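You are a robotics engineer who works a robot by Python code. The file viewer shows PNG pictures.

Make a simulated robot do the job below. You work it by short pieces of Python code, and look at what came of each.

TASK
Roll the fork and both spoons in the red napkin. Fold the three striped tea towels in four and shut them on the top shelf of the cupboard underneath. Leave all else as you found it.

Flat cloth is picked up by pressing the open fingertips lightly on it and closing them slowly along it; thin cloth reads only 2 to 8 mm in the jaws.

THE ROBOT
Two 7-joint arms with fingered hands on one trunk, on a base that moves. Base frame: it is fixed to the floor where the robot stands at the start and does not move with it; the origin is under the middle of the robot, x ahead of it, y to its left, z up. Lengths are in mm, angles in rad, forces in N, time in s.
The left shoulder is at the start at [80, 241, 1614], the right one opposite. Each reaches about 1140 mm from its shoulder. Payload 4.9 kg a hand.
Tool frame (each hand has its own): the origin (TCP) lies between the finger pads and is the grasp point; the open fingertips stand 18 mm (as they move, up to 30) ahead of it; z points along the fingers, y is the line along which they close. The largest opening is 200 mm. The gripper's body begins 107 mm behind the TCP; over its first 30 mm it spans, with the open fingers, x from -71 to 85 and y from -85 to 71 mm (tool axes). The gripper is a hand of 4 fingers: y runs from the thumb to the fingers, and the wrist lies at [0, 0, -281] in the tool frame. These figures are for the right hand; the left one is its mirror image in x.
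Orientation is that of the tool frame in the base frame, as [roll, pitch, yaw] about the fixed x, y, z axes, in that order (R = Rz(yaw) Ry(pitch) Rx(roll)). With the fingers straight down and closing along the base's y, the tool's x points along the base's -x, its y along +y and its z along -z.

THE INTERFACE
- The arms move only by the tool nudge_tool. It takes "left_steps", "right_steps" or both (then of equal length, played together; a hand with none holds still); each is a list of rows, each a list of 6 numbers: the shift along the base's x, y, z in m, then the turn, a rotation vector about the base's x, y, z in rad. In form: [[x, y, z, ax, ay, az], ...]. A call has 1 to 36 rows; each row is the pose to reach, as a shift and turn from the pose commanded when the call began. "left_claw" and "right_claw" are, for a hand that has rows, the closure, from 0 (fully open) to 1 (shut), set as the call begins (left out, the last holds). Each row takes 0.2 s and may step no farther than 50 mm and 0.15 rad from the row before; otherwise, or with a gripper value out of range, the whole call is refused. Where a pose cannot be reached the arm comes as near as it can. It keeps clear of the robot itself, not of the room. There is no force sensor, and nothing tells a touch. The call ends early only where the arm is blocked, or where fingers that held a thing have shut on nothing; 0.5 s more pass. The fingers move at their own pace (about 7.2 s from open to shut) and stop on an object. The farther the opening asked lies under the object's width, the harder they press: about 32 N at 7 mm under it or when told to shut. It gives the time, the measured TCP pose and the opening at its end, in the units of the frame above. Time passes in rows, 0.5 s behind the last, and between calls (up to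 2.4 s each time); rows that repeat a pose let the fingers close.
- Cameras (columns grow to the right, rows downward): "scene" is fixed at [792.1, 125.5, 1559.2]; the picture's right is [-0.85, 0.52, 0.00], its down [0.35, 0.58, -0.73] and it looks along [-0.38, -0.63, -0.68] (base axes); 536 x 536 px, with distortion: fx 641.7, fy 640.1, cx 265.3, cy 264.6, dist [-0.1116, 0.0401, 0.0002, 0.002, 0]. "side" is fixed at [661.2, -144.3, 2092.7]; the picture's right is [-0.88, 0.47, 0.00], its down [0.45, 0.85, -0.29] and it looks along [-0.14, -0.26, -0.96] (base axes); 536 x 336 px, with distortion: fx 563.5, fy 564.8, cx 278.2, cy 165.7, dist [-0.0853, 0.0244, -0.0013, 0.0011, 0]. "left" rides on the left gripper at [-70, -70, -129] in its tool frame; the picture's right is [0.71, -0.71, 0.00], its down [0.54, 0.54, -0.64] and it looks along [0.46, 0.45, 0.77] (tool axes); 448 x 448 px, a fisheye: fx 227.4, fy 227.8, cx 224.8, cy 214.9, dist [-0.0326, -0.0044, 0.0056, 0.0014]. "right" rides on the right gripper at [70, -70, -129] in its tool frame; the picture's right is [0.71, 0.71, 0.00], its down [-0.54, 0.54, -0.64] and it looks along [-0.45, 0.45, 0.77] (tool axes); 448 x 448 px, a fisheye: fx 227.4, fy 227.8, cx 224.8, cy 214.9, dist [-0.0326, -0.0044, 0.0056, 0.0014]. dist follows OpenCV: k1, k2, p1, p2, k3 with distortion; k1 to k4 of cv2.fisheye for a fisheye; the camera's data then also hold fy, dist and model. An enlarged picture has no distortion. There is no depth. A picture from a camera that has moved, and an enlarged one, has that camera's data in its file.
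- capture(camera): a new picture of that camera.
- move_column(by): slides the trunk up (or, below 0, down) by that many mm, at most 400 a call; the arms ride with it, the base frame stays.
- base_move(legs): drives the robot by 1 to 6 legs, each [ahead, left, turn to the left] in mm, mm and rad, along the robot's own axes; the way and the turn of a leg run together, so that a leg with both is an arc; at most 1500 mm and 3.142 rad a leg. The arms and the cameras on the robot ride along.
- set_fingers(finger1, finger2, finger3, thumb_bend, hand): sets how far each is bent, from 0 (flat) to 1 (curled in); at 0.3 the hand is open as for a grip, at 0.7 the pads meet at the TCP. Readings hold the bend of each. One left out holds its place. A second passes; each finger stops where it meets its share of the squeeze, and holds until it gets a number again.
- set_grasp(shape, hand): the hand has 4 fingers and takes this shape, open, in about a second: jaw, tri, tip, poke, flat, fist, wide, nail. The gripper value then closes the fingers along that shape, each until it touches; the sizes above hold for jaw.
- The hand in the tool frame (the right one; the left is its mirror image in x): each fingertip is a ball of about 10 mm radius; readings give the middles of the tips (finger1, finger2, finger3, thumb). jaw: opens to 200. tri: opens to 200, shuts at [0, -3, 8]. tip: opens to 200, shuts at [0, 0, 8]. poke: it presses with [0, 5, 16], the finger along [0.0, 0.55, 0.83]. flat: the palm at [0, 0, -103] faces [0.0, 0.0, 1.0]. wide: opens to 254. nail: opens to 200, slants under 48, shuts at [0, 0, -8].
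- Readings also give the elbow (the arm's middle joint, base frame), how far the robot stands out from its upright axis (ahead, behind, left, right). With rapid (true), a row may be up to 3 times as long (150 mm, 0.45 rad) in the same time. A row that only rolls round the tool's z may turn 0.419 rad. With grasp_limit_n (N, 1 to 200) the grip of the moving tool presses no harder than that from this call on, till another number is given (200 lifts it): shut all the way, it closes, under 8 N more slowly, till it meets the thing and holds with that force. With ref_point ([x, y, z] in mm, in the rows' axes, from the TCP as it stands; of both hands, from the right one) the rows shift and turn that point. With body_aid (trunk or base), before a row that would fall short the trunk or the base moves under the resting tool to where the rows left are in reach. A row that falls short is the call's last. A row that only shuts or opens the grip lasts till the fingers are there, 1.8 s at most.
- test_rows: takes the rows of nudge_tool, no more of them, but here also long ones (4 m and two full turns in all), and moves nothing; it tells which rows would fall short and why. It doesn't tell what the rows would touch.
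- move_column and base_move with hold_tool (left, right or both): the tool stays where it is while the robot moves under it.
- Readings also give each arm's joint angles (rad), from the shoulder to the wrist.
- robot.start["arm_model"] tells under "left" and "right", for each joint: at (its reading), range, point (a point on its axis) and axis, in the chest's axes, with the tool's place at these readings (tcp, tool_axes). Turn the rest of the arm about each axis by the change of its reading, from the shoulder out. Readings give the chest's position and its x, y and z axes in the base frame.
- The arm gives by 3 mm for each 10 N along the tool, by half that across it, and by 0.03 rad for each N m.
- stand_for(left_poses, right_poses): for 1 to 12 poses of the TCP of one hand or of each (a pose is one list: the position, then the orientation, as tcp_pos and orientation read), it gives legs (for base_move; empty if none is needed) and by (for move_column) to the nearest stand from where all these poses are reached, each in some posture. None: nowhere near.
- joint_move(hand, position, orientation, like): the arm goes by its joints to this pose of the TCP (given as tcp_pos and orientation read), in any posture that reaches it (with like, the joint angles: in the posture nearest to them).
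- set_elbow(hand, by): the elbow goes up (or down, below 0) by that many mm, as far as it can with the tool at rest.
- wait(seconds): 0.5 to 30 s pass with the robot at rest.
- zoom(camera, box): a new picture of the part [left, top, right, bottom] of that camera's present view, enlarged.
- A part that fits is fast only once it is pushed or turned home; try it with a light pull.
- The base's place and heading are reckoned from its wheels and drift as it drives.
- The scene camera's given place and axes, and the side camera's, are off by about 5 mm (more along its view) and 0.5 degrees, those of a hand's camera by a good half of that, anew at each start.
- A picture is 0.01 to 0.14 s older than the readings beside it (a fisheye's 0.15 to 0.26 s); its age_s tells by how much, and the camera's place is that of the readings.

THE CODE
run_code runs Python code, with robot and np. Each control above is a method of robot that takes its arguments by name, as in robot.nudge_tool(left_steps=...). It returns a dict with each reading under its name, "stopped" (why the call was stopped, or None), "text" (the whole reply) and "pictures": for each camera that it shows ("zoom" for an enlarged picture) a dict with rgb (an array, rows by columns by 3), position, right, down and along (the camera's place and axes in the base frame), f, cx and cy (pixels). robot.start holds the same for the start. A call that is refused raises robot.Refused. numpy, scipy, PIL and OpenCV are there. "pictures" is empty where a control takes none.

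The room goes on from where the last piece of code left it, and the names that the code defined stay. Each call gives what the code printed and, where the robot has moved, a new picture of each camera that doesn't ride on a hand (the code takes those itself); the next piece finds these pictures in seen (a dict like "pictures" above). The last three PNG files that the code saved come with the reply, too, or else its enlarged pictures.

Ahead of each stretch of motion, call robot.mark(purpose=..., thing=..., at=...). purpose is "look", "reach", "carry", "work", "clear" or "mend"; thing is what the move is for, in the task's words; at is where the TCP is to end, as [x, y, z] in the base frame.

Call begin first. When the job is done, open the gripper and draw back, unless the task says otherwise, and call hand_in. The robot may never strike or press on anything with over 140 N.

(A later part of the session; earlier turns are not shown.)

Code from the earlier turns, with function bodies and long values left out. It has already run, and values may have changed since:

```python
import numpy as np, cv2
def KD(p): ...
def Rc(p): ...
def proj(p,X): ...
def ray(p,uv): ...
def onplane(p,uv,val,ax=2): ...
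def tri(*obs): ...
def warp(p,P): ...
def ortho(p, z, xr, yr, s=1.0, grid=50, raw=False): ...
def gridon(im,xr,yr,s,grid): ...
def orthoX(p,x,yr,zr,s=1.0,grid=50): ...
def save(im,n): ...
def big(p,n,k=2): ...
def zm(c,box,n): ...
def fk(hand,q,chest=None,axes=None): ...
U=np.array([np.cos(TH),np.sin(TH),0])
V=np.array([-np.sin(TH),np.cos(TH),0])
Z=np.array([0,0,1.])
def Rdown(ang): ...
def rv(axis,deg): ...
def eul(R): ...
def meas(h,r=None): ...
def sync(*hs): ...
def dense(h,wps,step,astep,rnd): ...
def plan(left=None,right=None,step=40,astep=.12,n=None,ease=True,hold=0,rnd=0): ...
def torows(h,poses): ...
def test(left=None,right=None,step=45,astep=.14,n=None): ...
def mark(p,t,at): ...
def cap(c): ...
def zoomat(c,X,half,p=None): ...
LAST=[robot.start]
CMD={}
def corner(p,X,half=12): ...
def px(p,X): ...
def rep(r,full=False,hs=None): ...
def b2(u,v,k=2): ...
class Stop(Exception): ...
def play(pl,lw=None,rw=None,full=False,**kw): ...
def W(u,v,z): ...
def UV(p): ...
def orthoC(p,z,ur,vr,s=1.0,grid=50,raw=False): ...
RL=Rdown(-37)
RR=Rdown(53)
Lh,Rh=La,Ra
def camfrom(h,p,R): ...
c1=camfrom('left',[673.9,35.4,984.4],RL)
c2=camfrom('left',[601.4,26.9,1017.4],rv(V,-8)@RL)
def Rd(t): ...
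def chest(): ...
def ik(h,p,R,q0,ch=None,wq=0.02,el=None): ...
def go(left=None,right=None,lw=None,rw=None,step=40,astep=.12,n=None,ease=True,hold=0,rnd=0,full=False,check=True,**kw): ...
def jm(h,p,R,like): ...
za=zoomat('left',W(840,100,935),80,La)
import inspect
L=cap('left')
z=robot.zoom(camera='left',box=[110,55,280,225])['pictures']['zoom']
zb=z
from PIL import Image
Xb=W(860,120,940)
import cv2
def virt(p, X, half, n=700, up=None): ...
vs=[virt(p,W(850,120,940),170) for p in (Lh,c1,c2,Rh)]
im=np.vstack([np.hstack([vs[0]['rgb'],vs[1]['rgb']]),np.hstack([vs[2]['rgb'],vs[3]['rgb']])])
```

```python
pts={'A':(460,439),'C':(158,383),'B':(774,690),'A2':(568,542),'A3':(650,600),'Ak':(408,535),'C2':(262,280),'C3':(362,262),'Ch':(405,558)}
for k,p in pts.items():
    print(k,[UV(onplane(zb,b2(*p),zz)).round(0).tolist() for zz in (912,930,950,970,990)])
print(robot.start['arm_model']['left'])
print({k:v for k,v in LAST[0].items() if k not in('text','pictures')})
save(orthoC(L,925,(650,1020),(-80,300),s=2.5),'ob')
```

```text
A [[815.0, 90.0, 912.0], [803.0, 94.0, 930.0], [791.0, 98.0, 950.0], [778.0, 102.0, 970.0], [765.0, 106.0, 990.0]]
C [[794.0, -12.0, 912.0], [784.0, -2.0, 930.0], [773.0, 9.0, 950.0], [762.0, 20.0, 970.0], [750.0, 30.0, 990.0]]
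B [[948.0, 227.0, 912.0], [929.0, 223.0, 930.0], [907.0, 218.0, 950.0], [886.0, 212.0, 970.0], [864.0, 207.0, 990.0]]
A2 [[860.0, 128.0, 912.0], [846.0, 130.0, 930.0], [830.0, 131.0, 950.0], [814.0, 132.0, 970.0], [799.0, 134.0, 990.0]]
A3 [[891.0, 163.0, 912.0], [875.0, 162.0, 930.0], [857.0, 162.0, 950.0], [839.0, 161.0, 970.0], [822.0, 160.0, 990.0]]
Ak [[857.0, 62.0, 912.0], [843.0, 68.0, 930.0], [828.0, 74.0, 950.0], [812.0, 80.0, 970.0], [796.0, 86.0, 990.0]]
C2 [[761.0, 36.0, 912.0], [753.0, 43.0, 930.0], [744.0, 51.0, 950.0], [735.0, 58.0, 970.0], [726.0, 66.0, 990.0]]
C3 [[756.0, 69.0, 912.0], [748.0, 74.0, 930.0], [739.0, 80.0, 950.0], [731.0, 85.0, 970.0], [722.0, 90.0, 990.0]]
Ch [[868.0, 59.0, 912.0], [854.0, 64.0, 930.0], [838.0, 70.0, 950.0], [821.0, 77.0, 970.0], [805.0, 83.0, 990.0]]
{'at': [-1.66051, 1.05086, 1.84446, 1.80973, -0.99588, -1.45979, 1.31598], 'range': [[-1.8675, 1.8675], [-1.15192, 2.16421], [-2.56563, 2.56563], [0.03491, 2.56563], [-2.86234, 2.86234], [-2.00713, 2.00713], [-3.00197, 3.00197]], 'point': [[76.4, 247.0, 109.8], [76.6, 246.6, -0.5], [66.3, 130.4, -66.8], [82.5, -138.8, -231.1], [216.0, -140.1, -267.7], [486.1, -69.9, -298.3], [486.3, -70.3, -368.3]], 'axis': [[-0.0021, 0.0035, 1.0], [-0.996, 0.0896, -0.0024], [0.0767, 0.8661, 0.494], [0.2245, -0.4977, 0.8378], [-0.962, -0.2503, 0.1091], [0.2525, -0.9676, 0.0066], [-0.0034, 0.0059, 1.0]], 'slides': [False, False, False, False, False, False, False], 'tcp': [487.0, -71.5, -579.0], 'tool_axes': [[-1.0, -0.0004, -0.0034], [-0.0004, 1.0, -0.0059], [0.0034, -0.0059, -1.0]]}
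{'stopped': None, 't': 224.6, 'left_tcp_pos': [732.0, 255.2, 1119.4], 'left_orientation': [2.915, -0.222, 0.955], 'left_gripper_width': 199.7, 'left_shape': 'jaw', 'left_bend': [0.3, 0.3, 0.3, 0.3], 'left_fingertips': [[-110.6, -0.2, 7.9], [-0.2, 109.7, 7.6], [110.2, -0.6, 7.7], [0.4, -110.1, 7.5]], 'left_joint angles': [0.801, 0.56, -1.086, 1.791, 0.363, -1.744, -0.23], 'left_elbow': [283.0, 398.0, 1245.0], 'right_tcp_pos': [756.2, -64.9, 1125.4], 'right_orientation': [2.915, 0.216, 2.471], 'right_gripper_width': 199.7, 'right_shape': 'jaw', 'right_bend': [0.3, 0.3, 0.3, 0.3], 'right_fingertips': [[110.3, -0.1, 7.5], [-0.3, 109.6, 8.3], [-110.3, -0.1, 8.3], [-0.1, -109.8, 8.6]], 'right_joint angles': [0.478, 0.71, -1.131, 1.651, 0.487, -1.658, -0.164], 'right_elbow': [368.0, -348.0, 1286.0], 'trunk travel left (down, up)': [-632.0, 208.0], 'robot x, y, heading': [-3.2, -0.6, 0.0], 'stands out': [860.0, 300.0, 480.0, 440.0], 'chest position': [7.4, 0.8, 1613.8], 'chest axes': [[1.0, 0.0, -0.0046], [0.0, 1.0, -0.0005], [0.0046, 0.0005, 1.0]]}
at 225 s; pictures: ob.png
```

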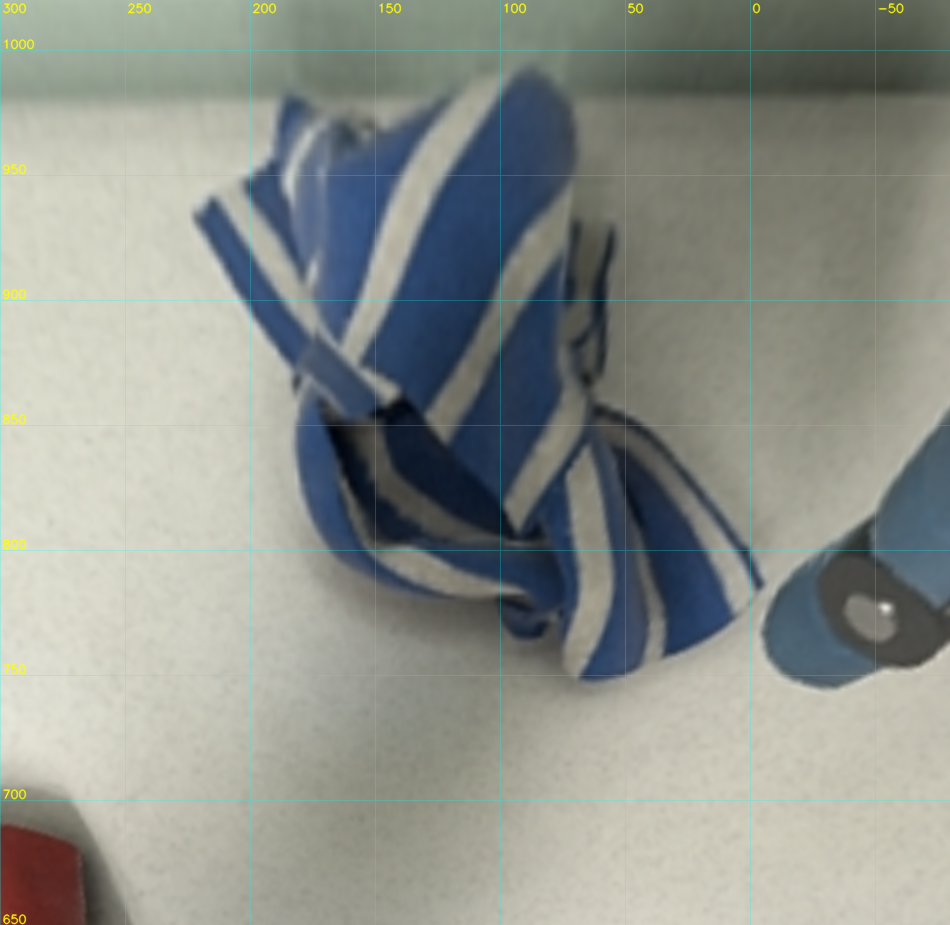

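```python
RLa=rv(V,-22)@RL; RRa=rv(V,-15)@RR
mark('reach','blue striped tea towel, corner on top of the heap',W(780,102,965))
L0=L; zb0=zb
go(left=[(W(752,104,1040),RLa)],right=[(W(755,-120,1060),RRa)],lw=64,rw=76,n=7,hold=2,grasp_limit_n=30,full=True)
L=cap('left');Rr=cap('right')
zl=zoomat('left',W(800,90,950),110); 
big(L,'L');big(Rr,'R');big(zl,'zl')
```

```text
t=227.6 stopped=None
 l [730.6, 207.5, 1040.4] err [0.4, -0.1, 0.4] 0.2deg w=64.3 elbow [253.0, 363.0, 1218.0] q [0.8, 0.45, -1.18, 1.72, 0.22, -1.55, -0.2]
    tips [[-40.2, 0.5, 7.3], [-0.5, 40.4, 7.8], [40.7, 0.3, 7.9], [-1.0, -42.3, 8.4]] bend [0.58, 0.58, 0.58, 0.57]
 r [764.3, -13.8, 1060.1] err [-0.1, -0.0, 0.1] 0.2deg w=76.0 elbow [384.0, -305.0, 1289.0] q [0.33, 0.72, -1.12, 1.44, 0.48, -1.55, -0.13]
    tips [[47.1, 0.0, 7.7], [0.3, 46.2, 7.8], [-46.7, 0.1, 8.6], [0.7, -46.7, 8.4]] bend [0.55, 0.55, 0.55, 0.55]
at 228 s; pictures: scene, side, L.png, R.png, zl.png
```

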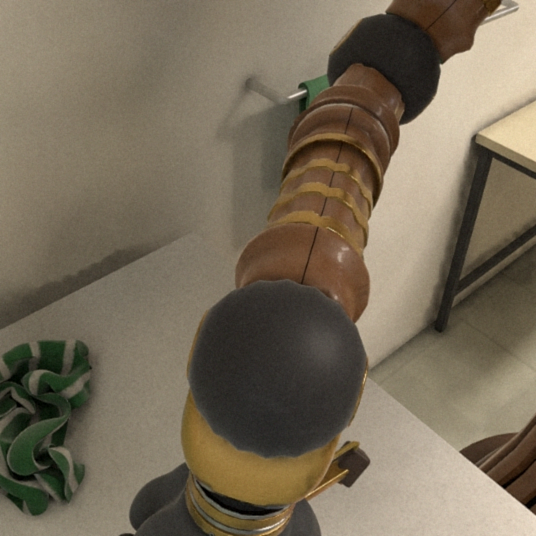

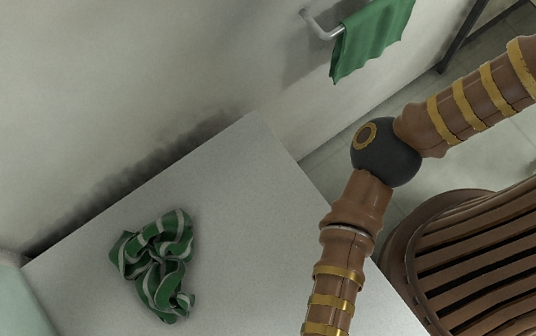

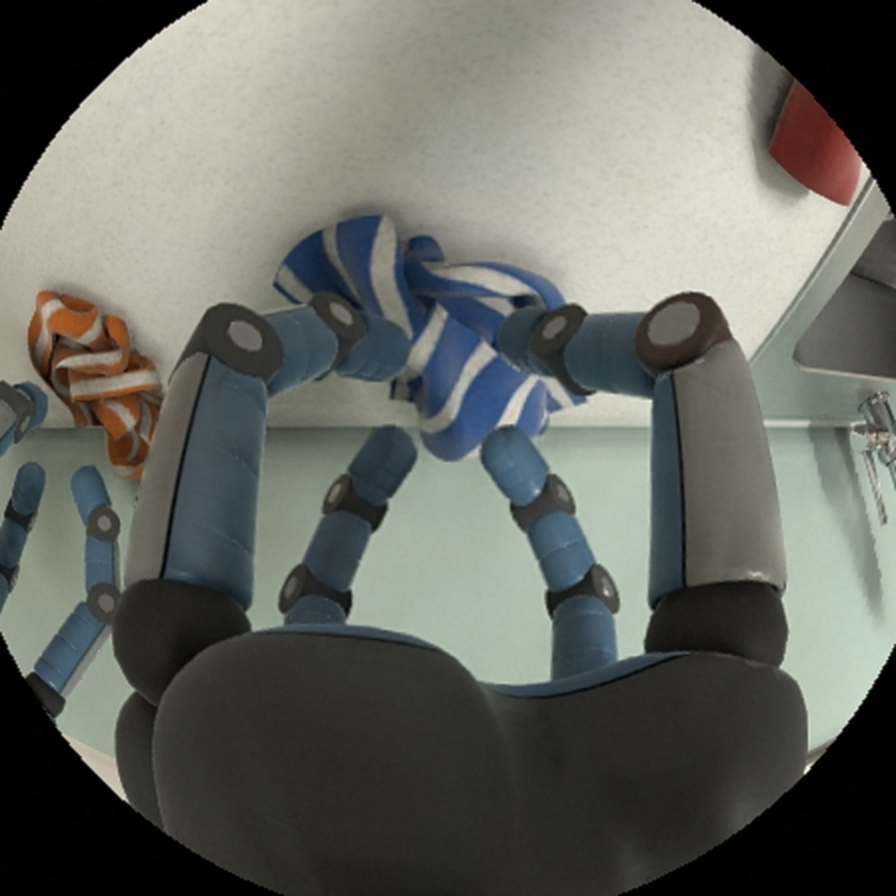

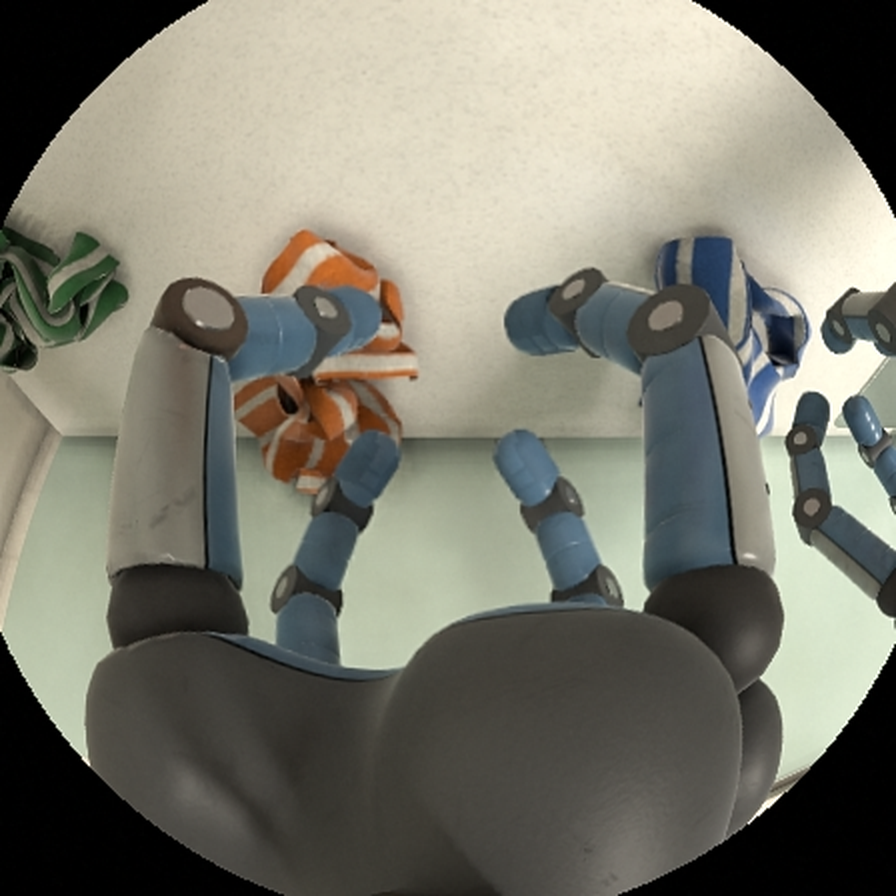

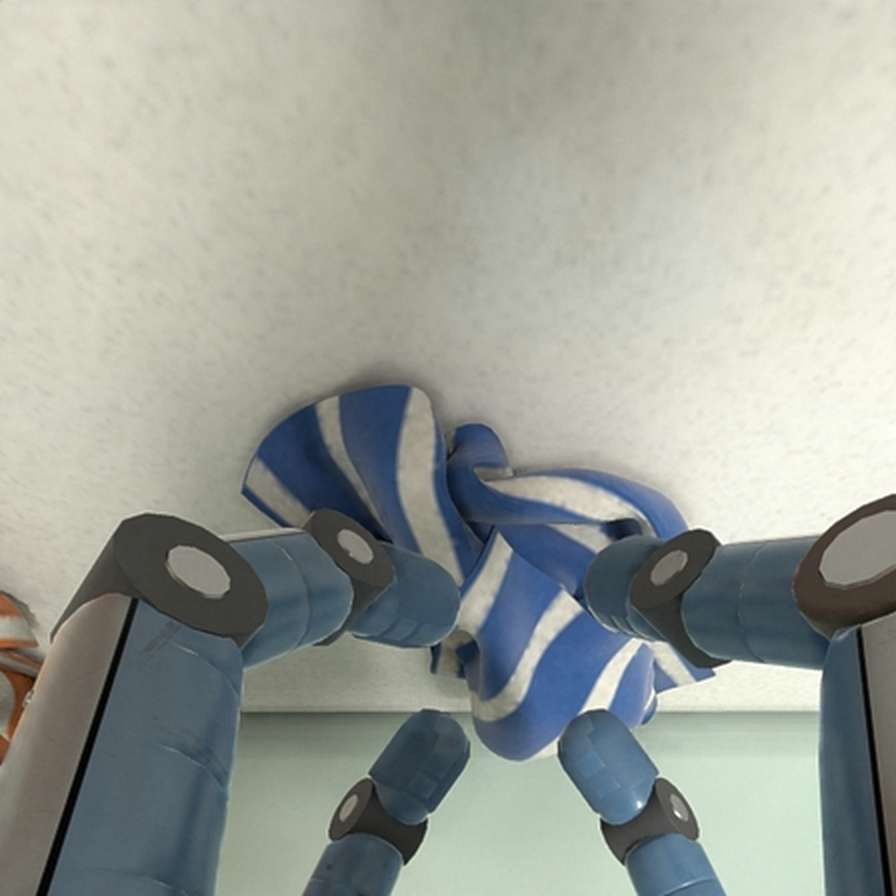

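```python
def T(*obs):
    r=tri(*[(p,b2(*uv)) for p,uv in obs])
    return r
m={'A':((460,439),(497,530)),'C':((158,383),(241,492)),'A2a':((552,531),(562,589)),'A2b':((574,551),(584,608)),'C2a':((248,288),(316,404)),'C2b':((272,276),(339,394)),'C3':((350,258),(413,387)),'ridge tip':((440,376),(483,482)),'C1':((176,343),(257,456)),'top':((520,764),(522,759))}
for k,(a,b) in m.items():
    r=T((zb0,a),(zl,b)); 
    print(k,UV(r[0]).round(1) if isinstance(r,tuple) else UV(r).round(1), r[1] if isinstance(r,tuple) else '')
z=robot.zoom(camera='left',box=[175,110,275,210])['pictures']['zoom'];big(z,'z1')
zr=robot.zoom(camera='right',box=[315,105,425,215])['pictures']['zoom'];big(zr,'z2')
```

```text
A [795.1  96.6 943.1] [0.1, 0.1]
C [777.3   4.4 942.5] [0.2, 0.2]
A2a [833.  124.4 940.5] [0.3, 0.3]
A2b [833.2 133.2 951.1] [0.1, 0.1]
C2a [763.4  30.9 912.6] [0.2, 0.2]
C2b [760.1  39.7 911.8] [0.1, 0.1]
C3 [750.6  68.5 921.6] [0.2, 0.2]
ridge tip [778.6  91.8 935.4] [0.3, 0.3]
C1 [770.5  10.3 931.8] [0.1, 0.1]
top [916.  107.4 985. ] [0.2, 0.2]
at 228 s; pictures: z1.png, z2.png
```

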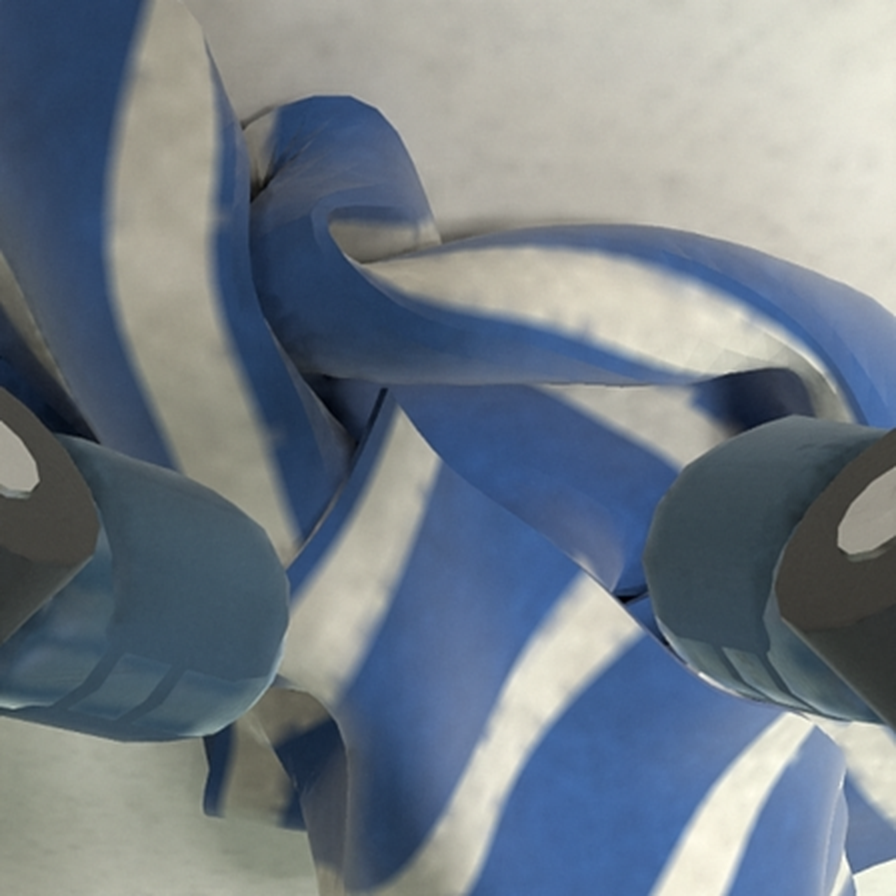

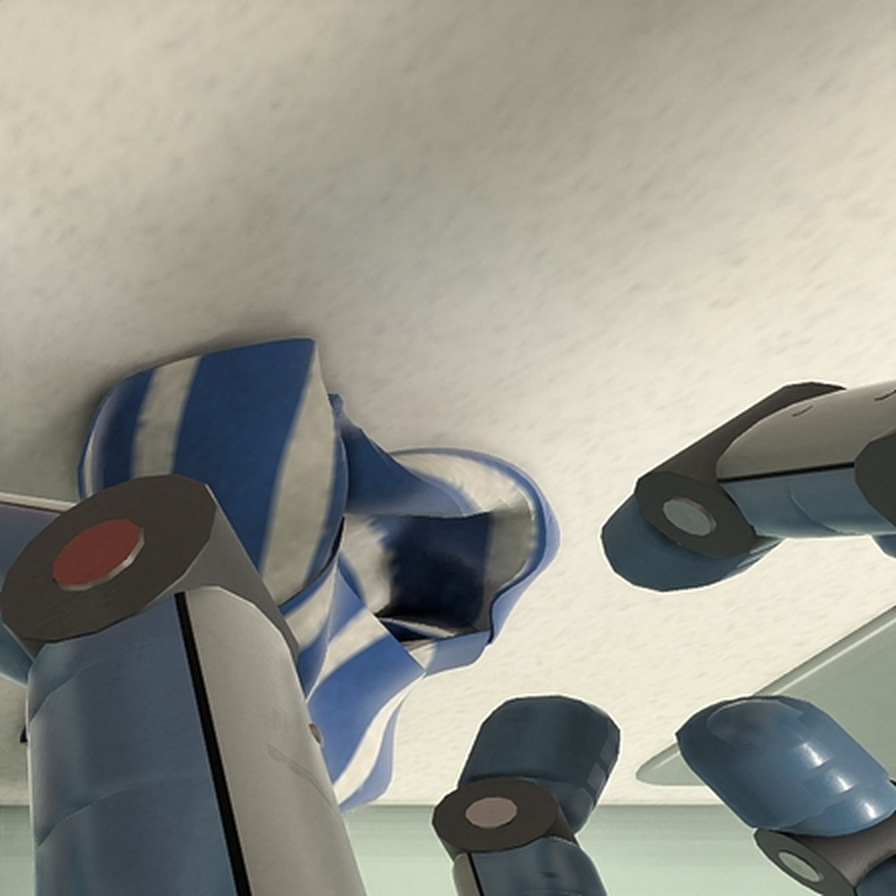

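```python
RLb=rv(U,-35)@rv(V,-22)@RL
tipC=W(784,20,929); pC=tipC-8*RRa[:,2]
mark('reach','blue striped tea towel, its free corner',pC)
go(left=[(W(690,210,1080),rv(U,-20)@RLa),(W(630,200,1110),RLb)],right=[(pC-85*RRa[:,2]-25*V,RRa),(pC-45*RRa[:,2],RRa)],lw=80,rw=52,n=10,hold=1,rnd=1,full=True)
Rr=cap('right');L=cap('left')
zr=zoomat('right',W(784,20,929),60)
def dot(p,Xs,k=2,col=(255,0,0)):
    im=np.array(Image.fromarray(p['rgb']).resize((p['rgb'].shape[1]*k,p['rgb'].shape[0]*k),Image.BICUBIC))
    for X in Xs:
        uv=np.array(proj(p,X)).ravel()
        cv2.circle(im,(int(round((uv[0]+.5)*k)),int(round((uv[1]+.5)*k))),4,col,1)
    return im
save(dot(zr,[W(777.3,4.4,942.5),tipC]),'zr'); big(L,'L')
```

```text
t=230.7 stopped=None
 l [595.9, 286.2, 1110.1] err [-0.1, 0.5, 0.1] 0.2deg w=80.2 elbow [118.0, 258.0, 1167.0] q [1.39, 0.0, -0.96, 2.06, 0.68, -1.75, -0.72]
    tips [[-50.4, 0.0, 7.9], [-0.1, 50.9, 8.1], [48.7, -0.9, 8.1], [-0.3, -49.5, 8.5]] bend [0.54, 0.54, 0.54, 0.54]
 r [759.9, 127.5, 979.9] err [-0.1, 0.5, -0.3] 0.2deg w=51.4 elbow [409.0, -189.0, 1312.0] q [-0.05, 0.79, -1.07, 1.04, 0.48, -1.32, 0.01]
    tips [[35.3, 0.6, 7.0], [0.1, 34.6, 8.4], [-34.8, -0.1, 8.1], [0.1, -36.1, 7.7]] bend [0.6, 0.6, 0.6, 0.6]
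at 231 s; pictures: scene, side, zr.png, L.png
```

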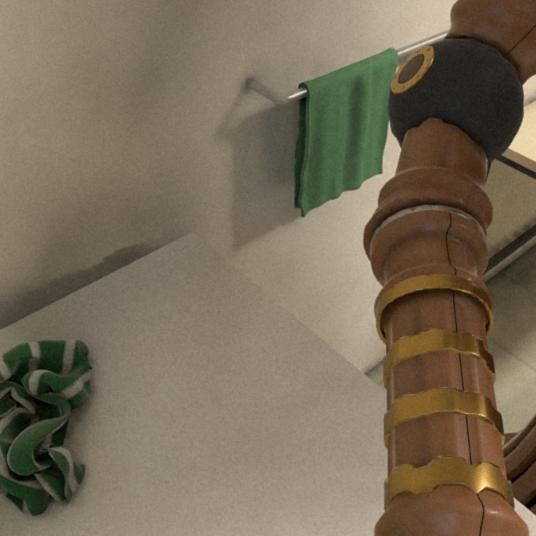

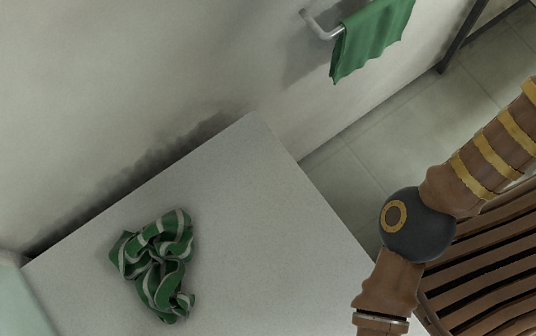

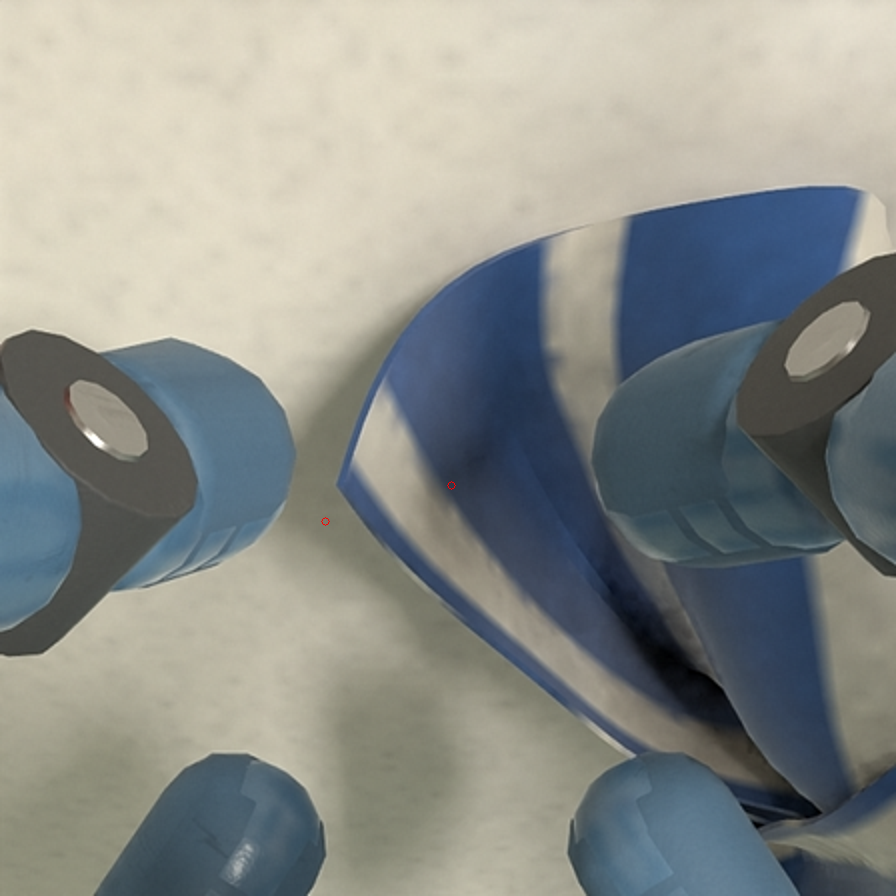

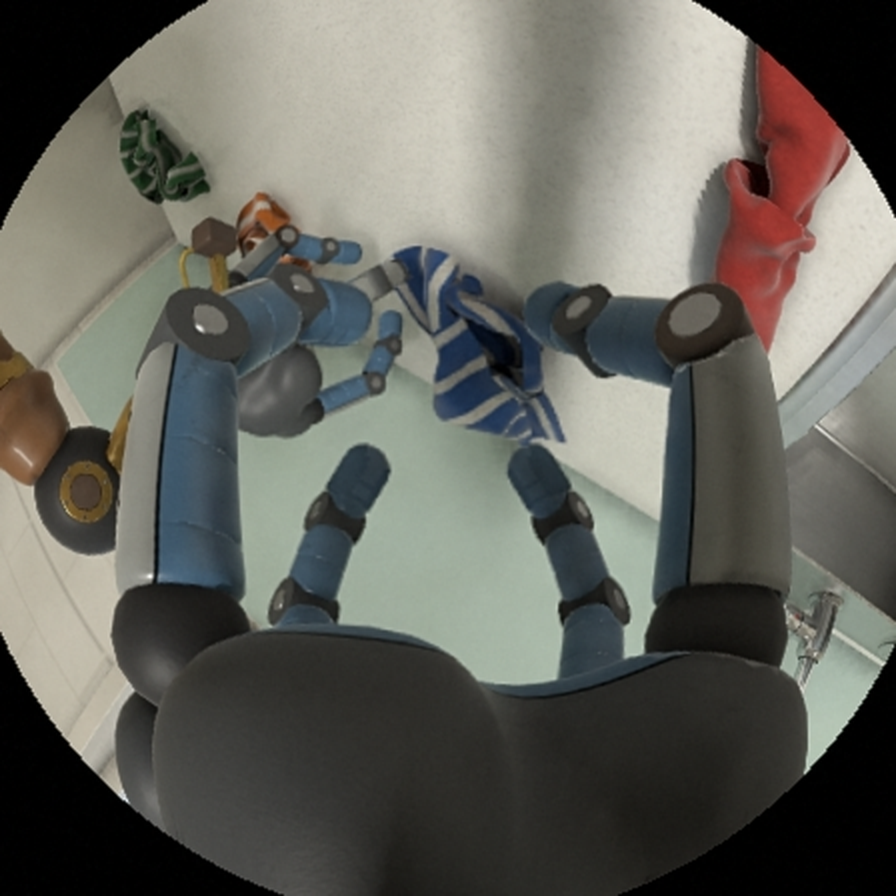

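```python
zrC=zr
go(right=[(pC,RRa)],n=4,hold=0)
go(right=[(pC,RRa)],rw=0,n=1,hold=6,grasp_limit_n=6,check=False,full=True)
mark('carry','blue striped tea towel, lifted by its corner',W(620,-90,1400))
go(right=[(pC+Z*60-15*V-10*U,RRa)],rw=0,n=4,grasp_limit_n=20,full=True)
Rr=cap('right');L=cap('left')
big(zoomat('right',CMD['right'][0],70),'zr'); big(zoomat('left',W(810,60,960),150),'zl')
```

```text
t=231.9 stopped=None
 r [771.6, 128.3, 936.8] err [0.1, -0.3, 0.1] 0.3deg w=51.4 elbow [410.0, -164.0, 1319.0] q [-0.12, 0.8, -1.04, 0.85, 0.5, -1.19, -0.03]
t=235.6 stopped=None
 r [771.4, 128.3, 937.0] err [-0.1, -0.3, 0.3] 0.2deg w=0.0 elbow [409.0, -164.0, 1318.0] q [-0.12, 0.8, -1.04, 0.85, 0.5, -1.19, -0.03]
    tips [[12.1, 2.6, 12.8], [1.1, 10.6, 14.4], [-11.4, -1.5, 10.1], [-0.2, -10.0, 10.8]] bend [0.66, 0.65, 0.67, 0.7]
t=237.0 stopped=None
 r [763.9, 111.8, 997.0] err [0.2, -0.6, 0.3] 0.2deg w=0.0 elbow [411.0, -206.0, 1312.0] q [0.0, 0.79, -1.08, 1.1, 0.49, -1.36, 0.0]
    tips [[11.5, 1.8, 12.9], [0.1, 9.4, 11.9], [-11.9, -3.2, 11.0], [-0.2, -10.0, 10.8]] bend [0.66, 0.66, 0.68, 0.7]
at 237 s; pictures: scene, side, zr.png, zl.png
```

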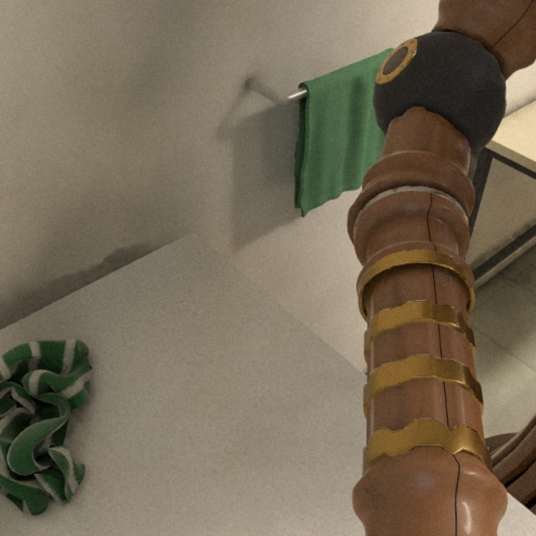

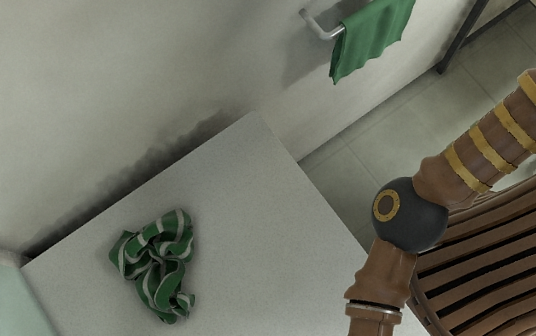

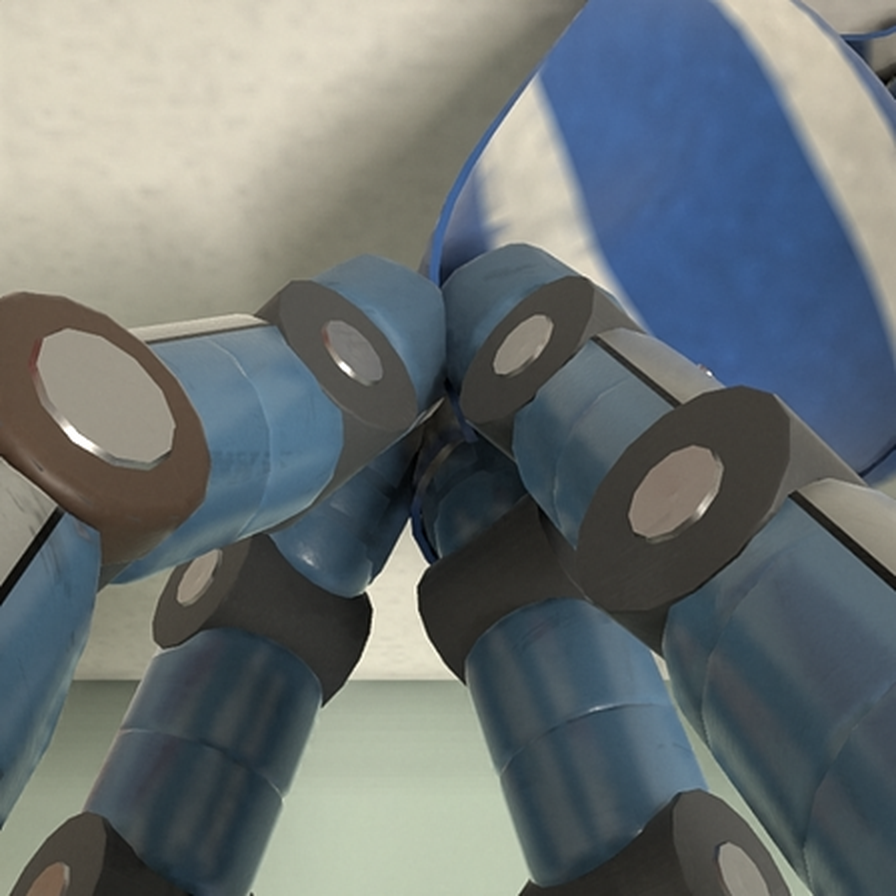

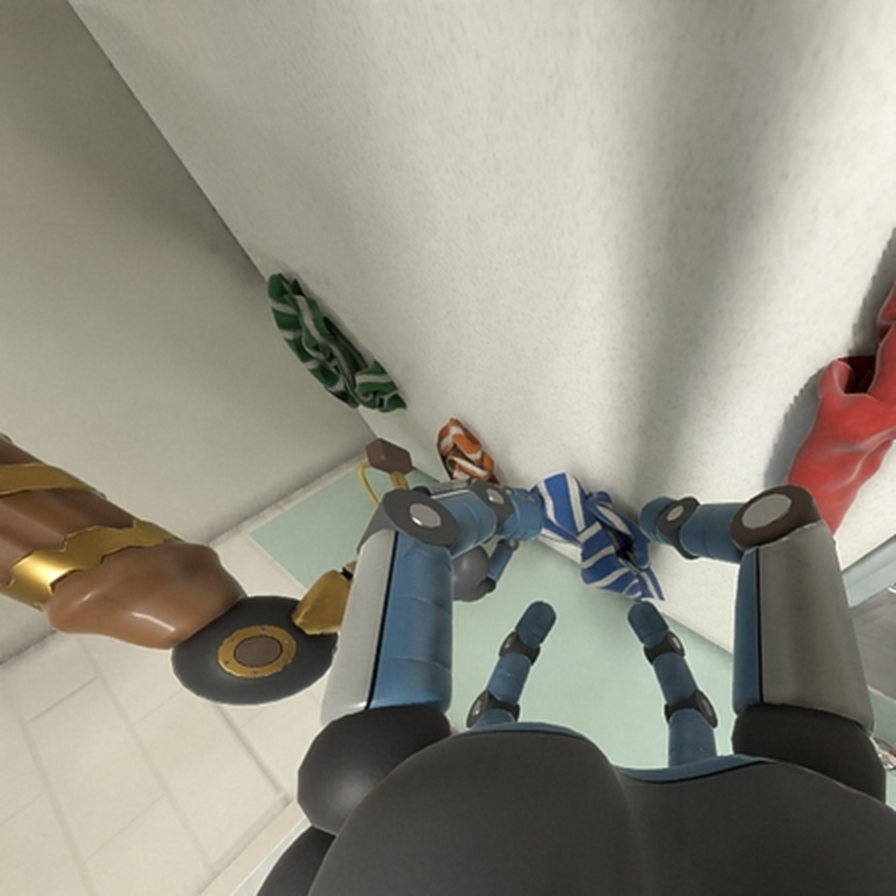

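```python
for pitch in (-45,-60,-75):
  for yaw in (45,90):
    Rt=rv(V,pitch)@rv(Z,yaw)@RR
    q,e,ea,pts=ik('right',W(680,-110,1440),Rt,np.array(LAST[0]['right_joint angles']))
    print(pitch,yaw,q.round(2),round(e,1),round(ea,1),np.round(pts[3]))
Rt=rv(V,-60)@rv(Z,80)@RR
test(right=[(W(740,-30,1200),rv(V,-35)@rv(Z,35)@RR),(W(680,-110,1440),Rt)])
```

```text
-45 45 [ 0.52  1.14 -1.23  2.23  0.59 -1.85 -0.45] 0.0 0.0 [ 460. -406. 1443.]
-45 90 [ 0.59  1.4  -1.4   2.23  0.74 -1.68 -1.01] 0.0 0.0 [ 473. -446. 1545.]
-60 45 [ 0.61  1.11 -1.42  2.35  0.26 -1.72 -0.39] 0.0 0.0 [ 437. -432. 1424.]
-60 90 [ 0.63  1.47 -1.61  2.35  0.42 -1.59 -0.82] 0.0 0.0 [ 466. -462. 1568.]
-75 45 [ 0.69  1.09 -1.63  2.38 -0.12 -1.59 -0.31] 0.0 0.0 [ 414. -453. 1405.]
-75 90 [ 0.62  1.49 -1.82  2.38  0.03 -1.61 -0.66] 0.0 0.0 [ 468. -460. 1569.]
every row is in reach
right fingertips at the last pose, as now bent (base frame): [[696.0, -19.0, 1425.0], [695.0, -6.0, 1430.0], [703.0, -8.0, 1445.0], [701.0, -21.0, 1440.0]]
at 237 s; pictures: scene, side
```

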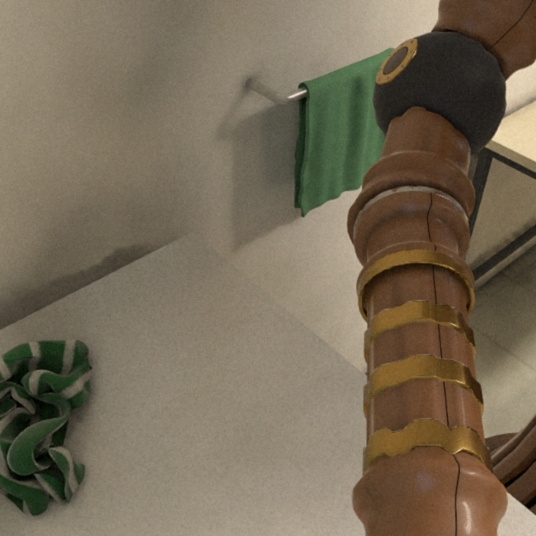

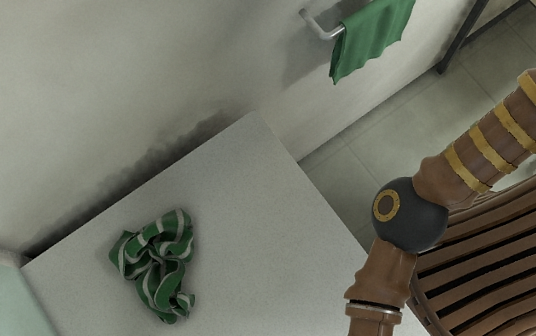

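```python
Rt=rv(V,-55)@rv(Z,60)@RR
mark('carry','blue striped tea towel, lifted by its corner',W(670,-80,1440))
go(right=[(W(745,-10,1200),rv(V,-33)@rv(Z,28)@RR),(W(670,-80,1440),Rt)],step=45,hold=2,rnd=1)
Rr=cap('right');L=cap('left')
big(L,'L');big(Rr,'R')
```

```text
t=240.4 stopped=None
 r [674.6, 13.1, 1440.5] err [-0.0, -0.9, 0.5] 0.2deg w=0.0 elbow [463.0, -399.0, 1440.0] q [0.49, 1.15, -1.36, 2.31, 0.37, -1.83, -0.61]
at 241 s; pictures: scene, side, L.png, R.png
```

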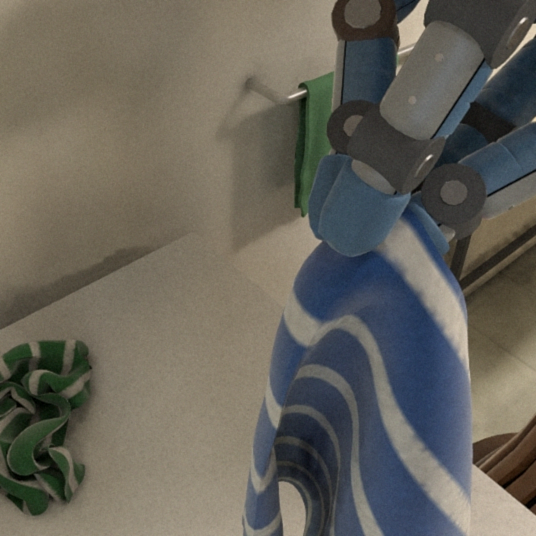

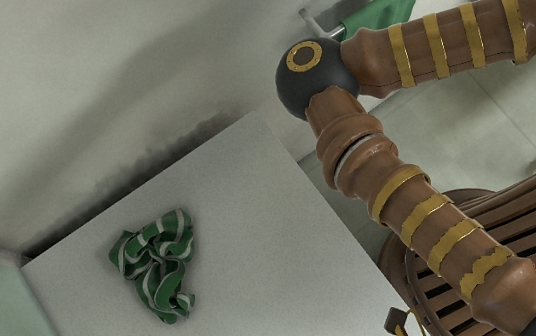

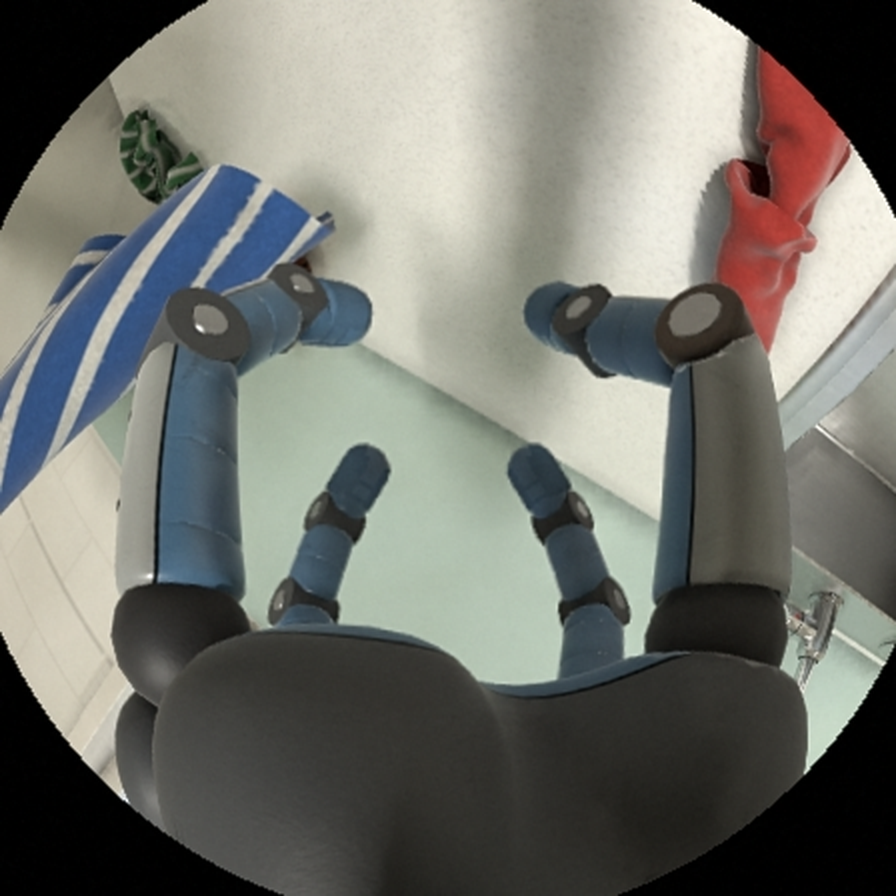

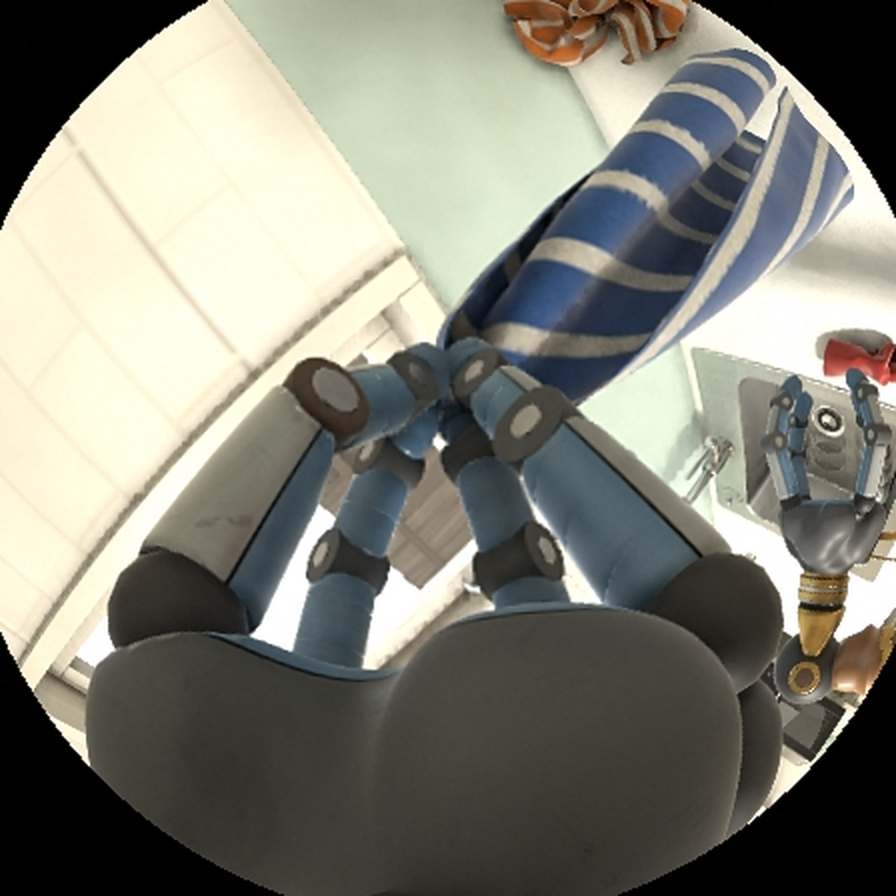

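```python
Rr=cap('right');L=cap('left');S=cap('scene')
zr=robot.zoom(camera='right',box=[315,0,435,120])['pictures']['zoom']
zl=robot.zoom(camera='left',box=[0,60,190,250])['pictures']['zoom']
big(zr,'zr');big(zl,'zl')
save(virt(L,W(660,-80,1130),260,896)['rgb'],'vl')
print(UV(np.array(Rr['position'])),UV(np.array(L['position'])))
for zz in (1050,1100,1150): print(UV(onplane(Rr,b2(783,88),zz)), np.array(proj(L,onplane(Rr,b2(783,88),zz)))*2)
```

```text
[ 535.4 -165.2 1473.4] [ 489.8  247.1 1177. ]
[ 654.  -100.5 1050. ] [190.55394202 195.41391502]
[ 640.  -108.2 1100. ] [133.45574628 217.10300938]
[ 626.  -115.8 1150. ] [ 75.608493   243.44888446]
at 243 s; pictures: zr.png, zl.png, vl.png
```

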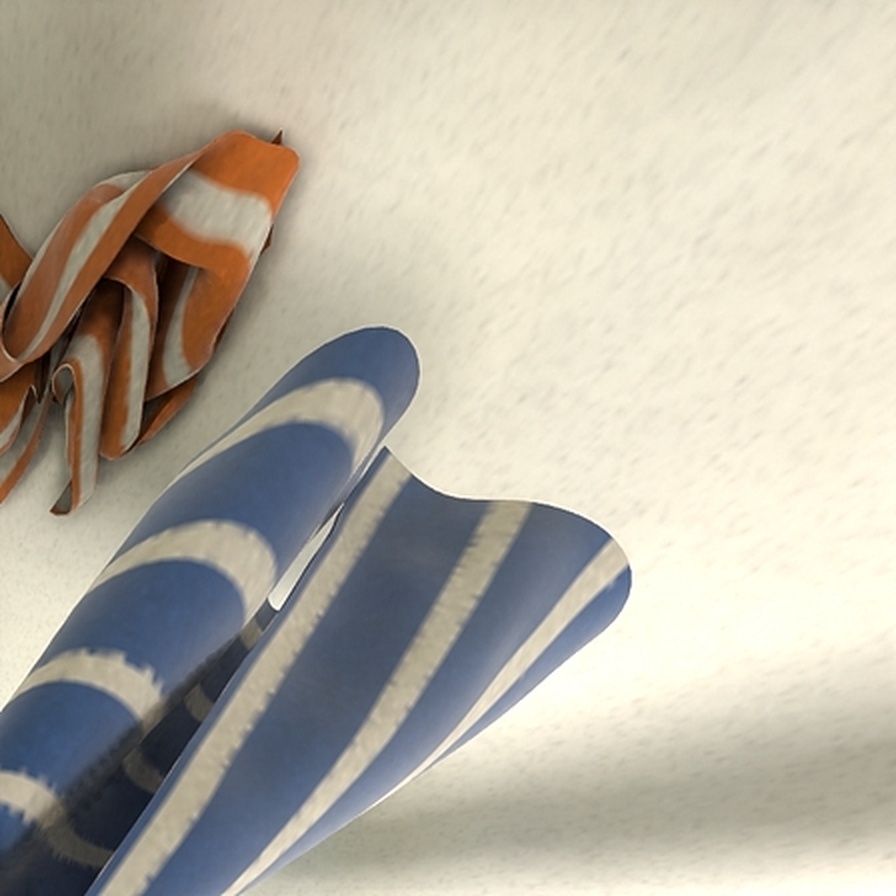

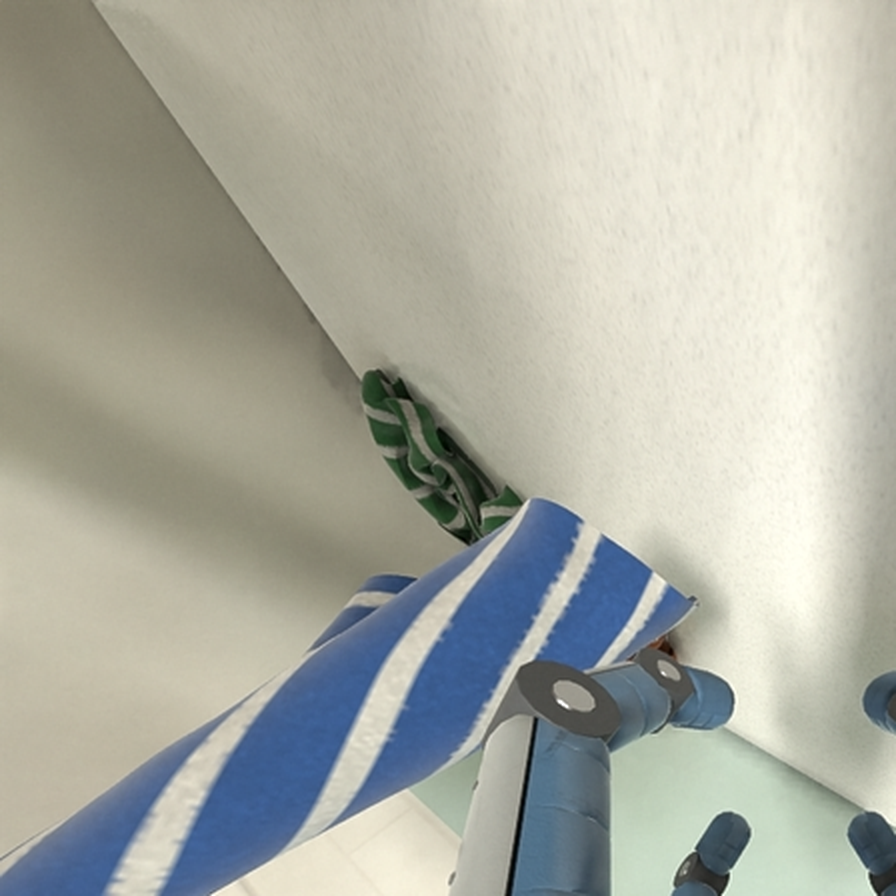

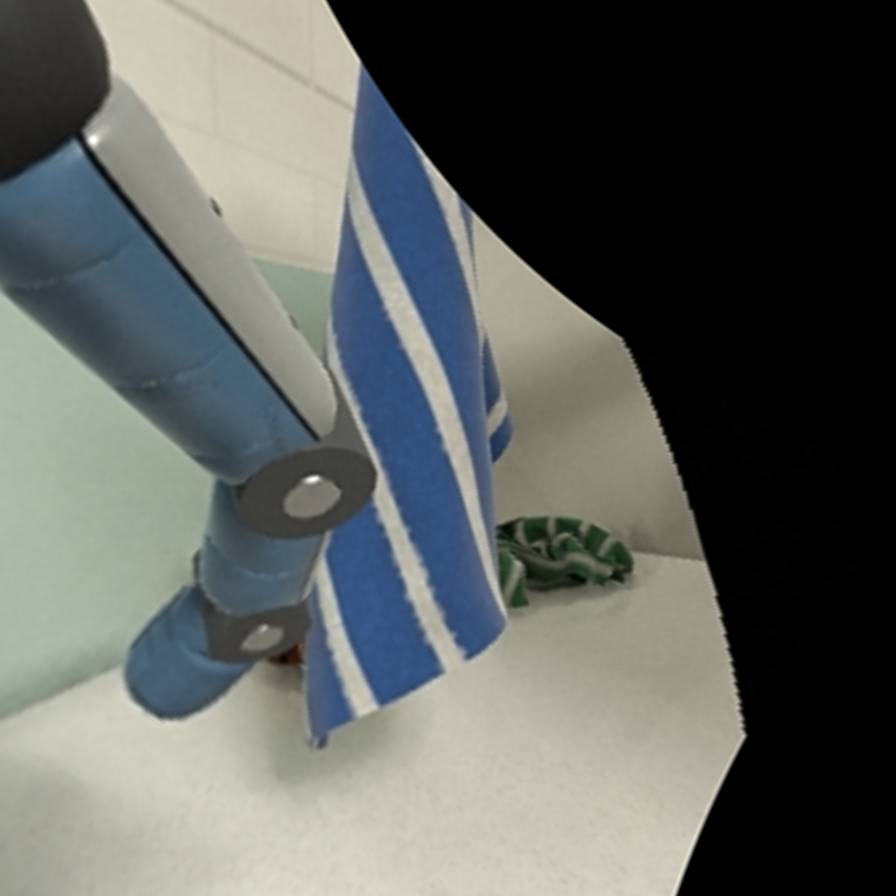

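```python
for nm,uv,zz in (('A',(385,447),1040),('s2',(505,502),1030),('s3',(620,555),1020),('roll',(385,327),1140)): print(nm,UV(onplane(zr,b2(*uv),zz)).round(0))
for a,b in (((620,555),(528,500)),):
    r=T((zr,a),(zl,b));print(UV(r[0]),r[1])
Rt2=rv(V,-55)@rv(Z,-20)@RR; RLc=rv(V,-65)@RL
test(left=[(W(560,130,1115),rv(U,-15)@rv(V,-45)@RL),(W(520,20,1125),RLc)],right=[(W(695,-30,1455),rv(V,-55)@rv(Z,20)@RR),(W(720,20,1470),Rt2)])
for h,p,R in (('left',W(520,20,1125),RLc),('left',W(650,10,1075),RLc),('right',W(720,20,1470),Rt2)):
    q,e,ea,pts=ik(h,p,R,np.array(LAST[0][h+'_joint angles']));print(q.round(2),round(e,1),round(ea,1),np.round(pts[3]))
```

```text
A [ 678. -102. 1040.]
s2 [ 642.  -63. 1030.]
s3 [ 610.  -27. 1020.]
roll [ 648. -145. 1140.]
[ 603.8  -37.6 1054.7] [0.4, 0.4]
every row is in reach
left fingertips at the last pose, as now bent (base frame): [[509.0, 56.0, 1090.0], [539.0, 60.0, 1154.0], [529.0, 129.0, 1153.0], [500.0, 125.0, 1090.0]]
right fingertips at the last pose, as now bent (base frame): [[717.0, 132.0, 1459.0], [724.0, 127.0, 1469.0], [722.0, 111.0, 1466.0], [714.0, 116.0, 1457.0]]
[ 0.84 -0.98 -0.72  2.24 -0.15 -0.32 -1.27] 0.0 0.0 [-133.  -36. 1339.]
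[ 1.12 -0.72 -0.94  1.95 -0.27 -0.37 -1.12] 0.0 0.0 [ -10.  -19. 1263.]
[ 0.07  0.93 -0.97  2.06  0.08 -1.9   0.44] 0.0 0.0 [ 455. -228. 1364.]
at 244 s; pictures: scene, side
```

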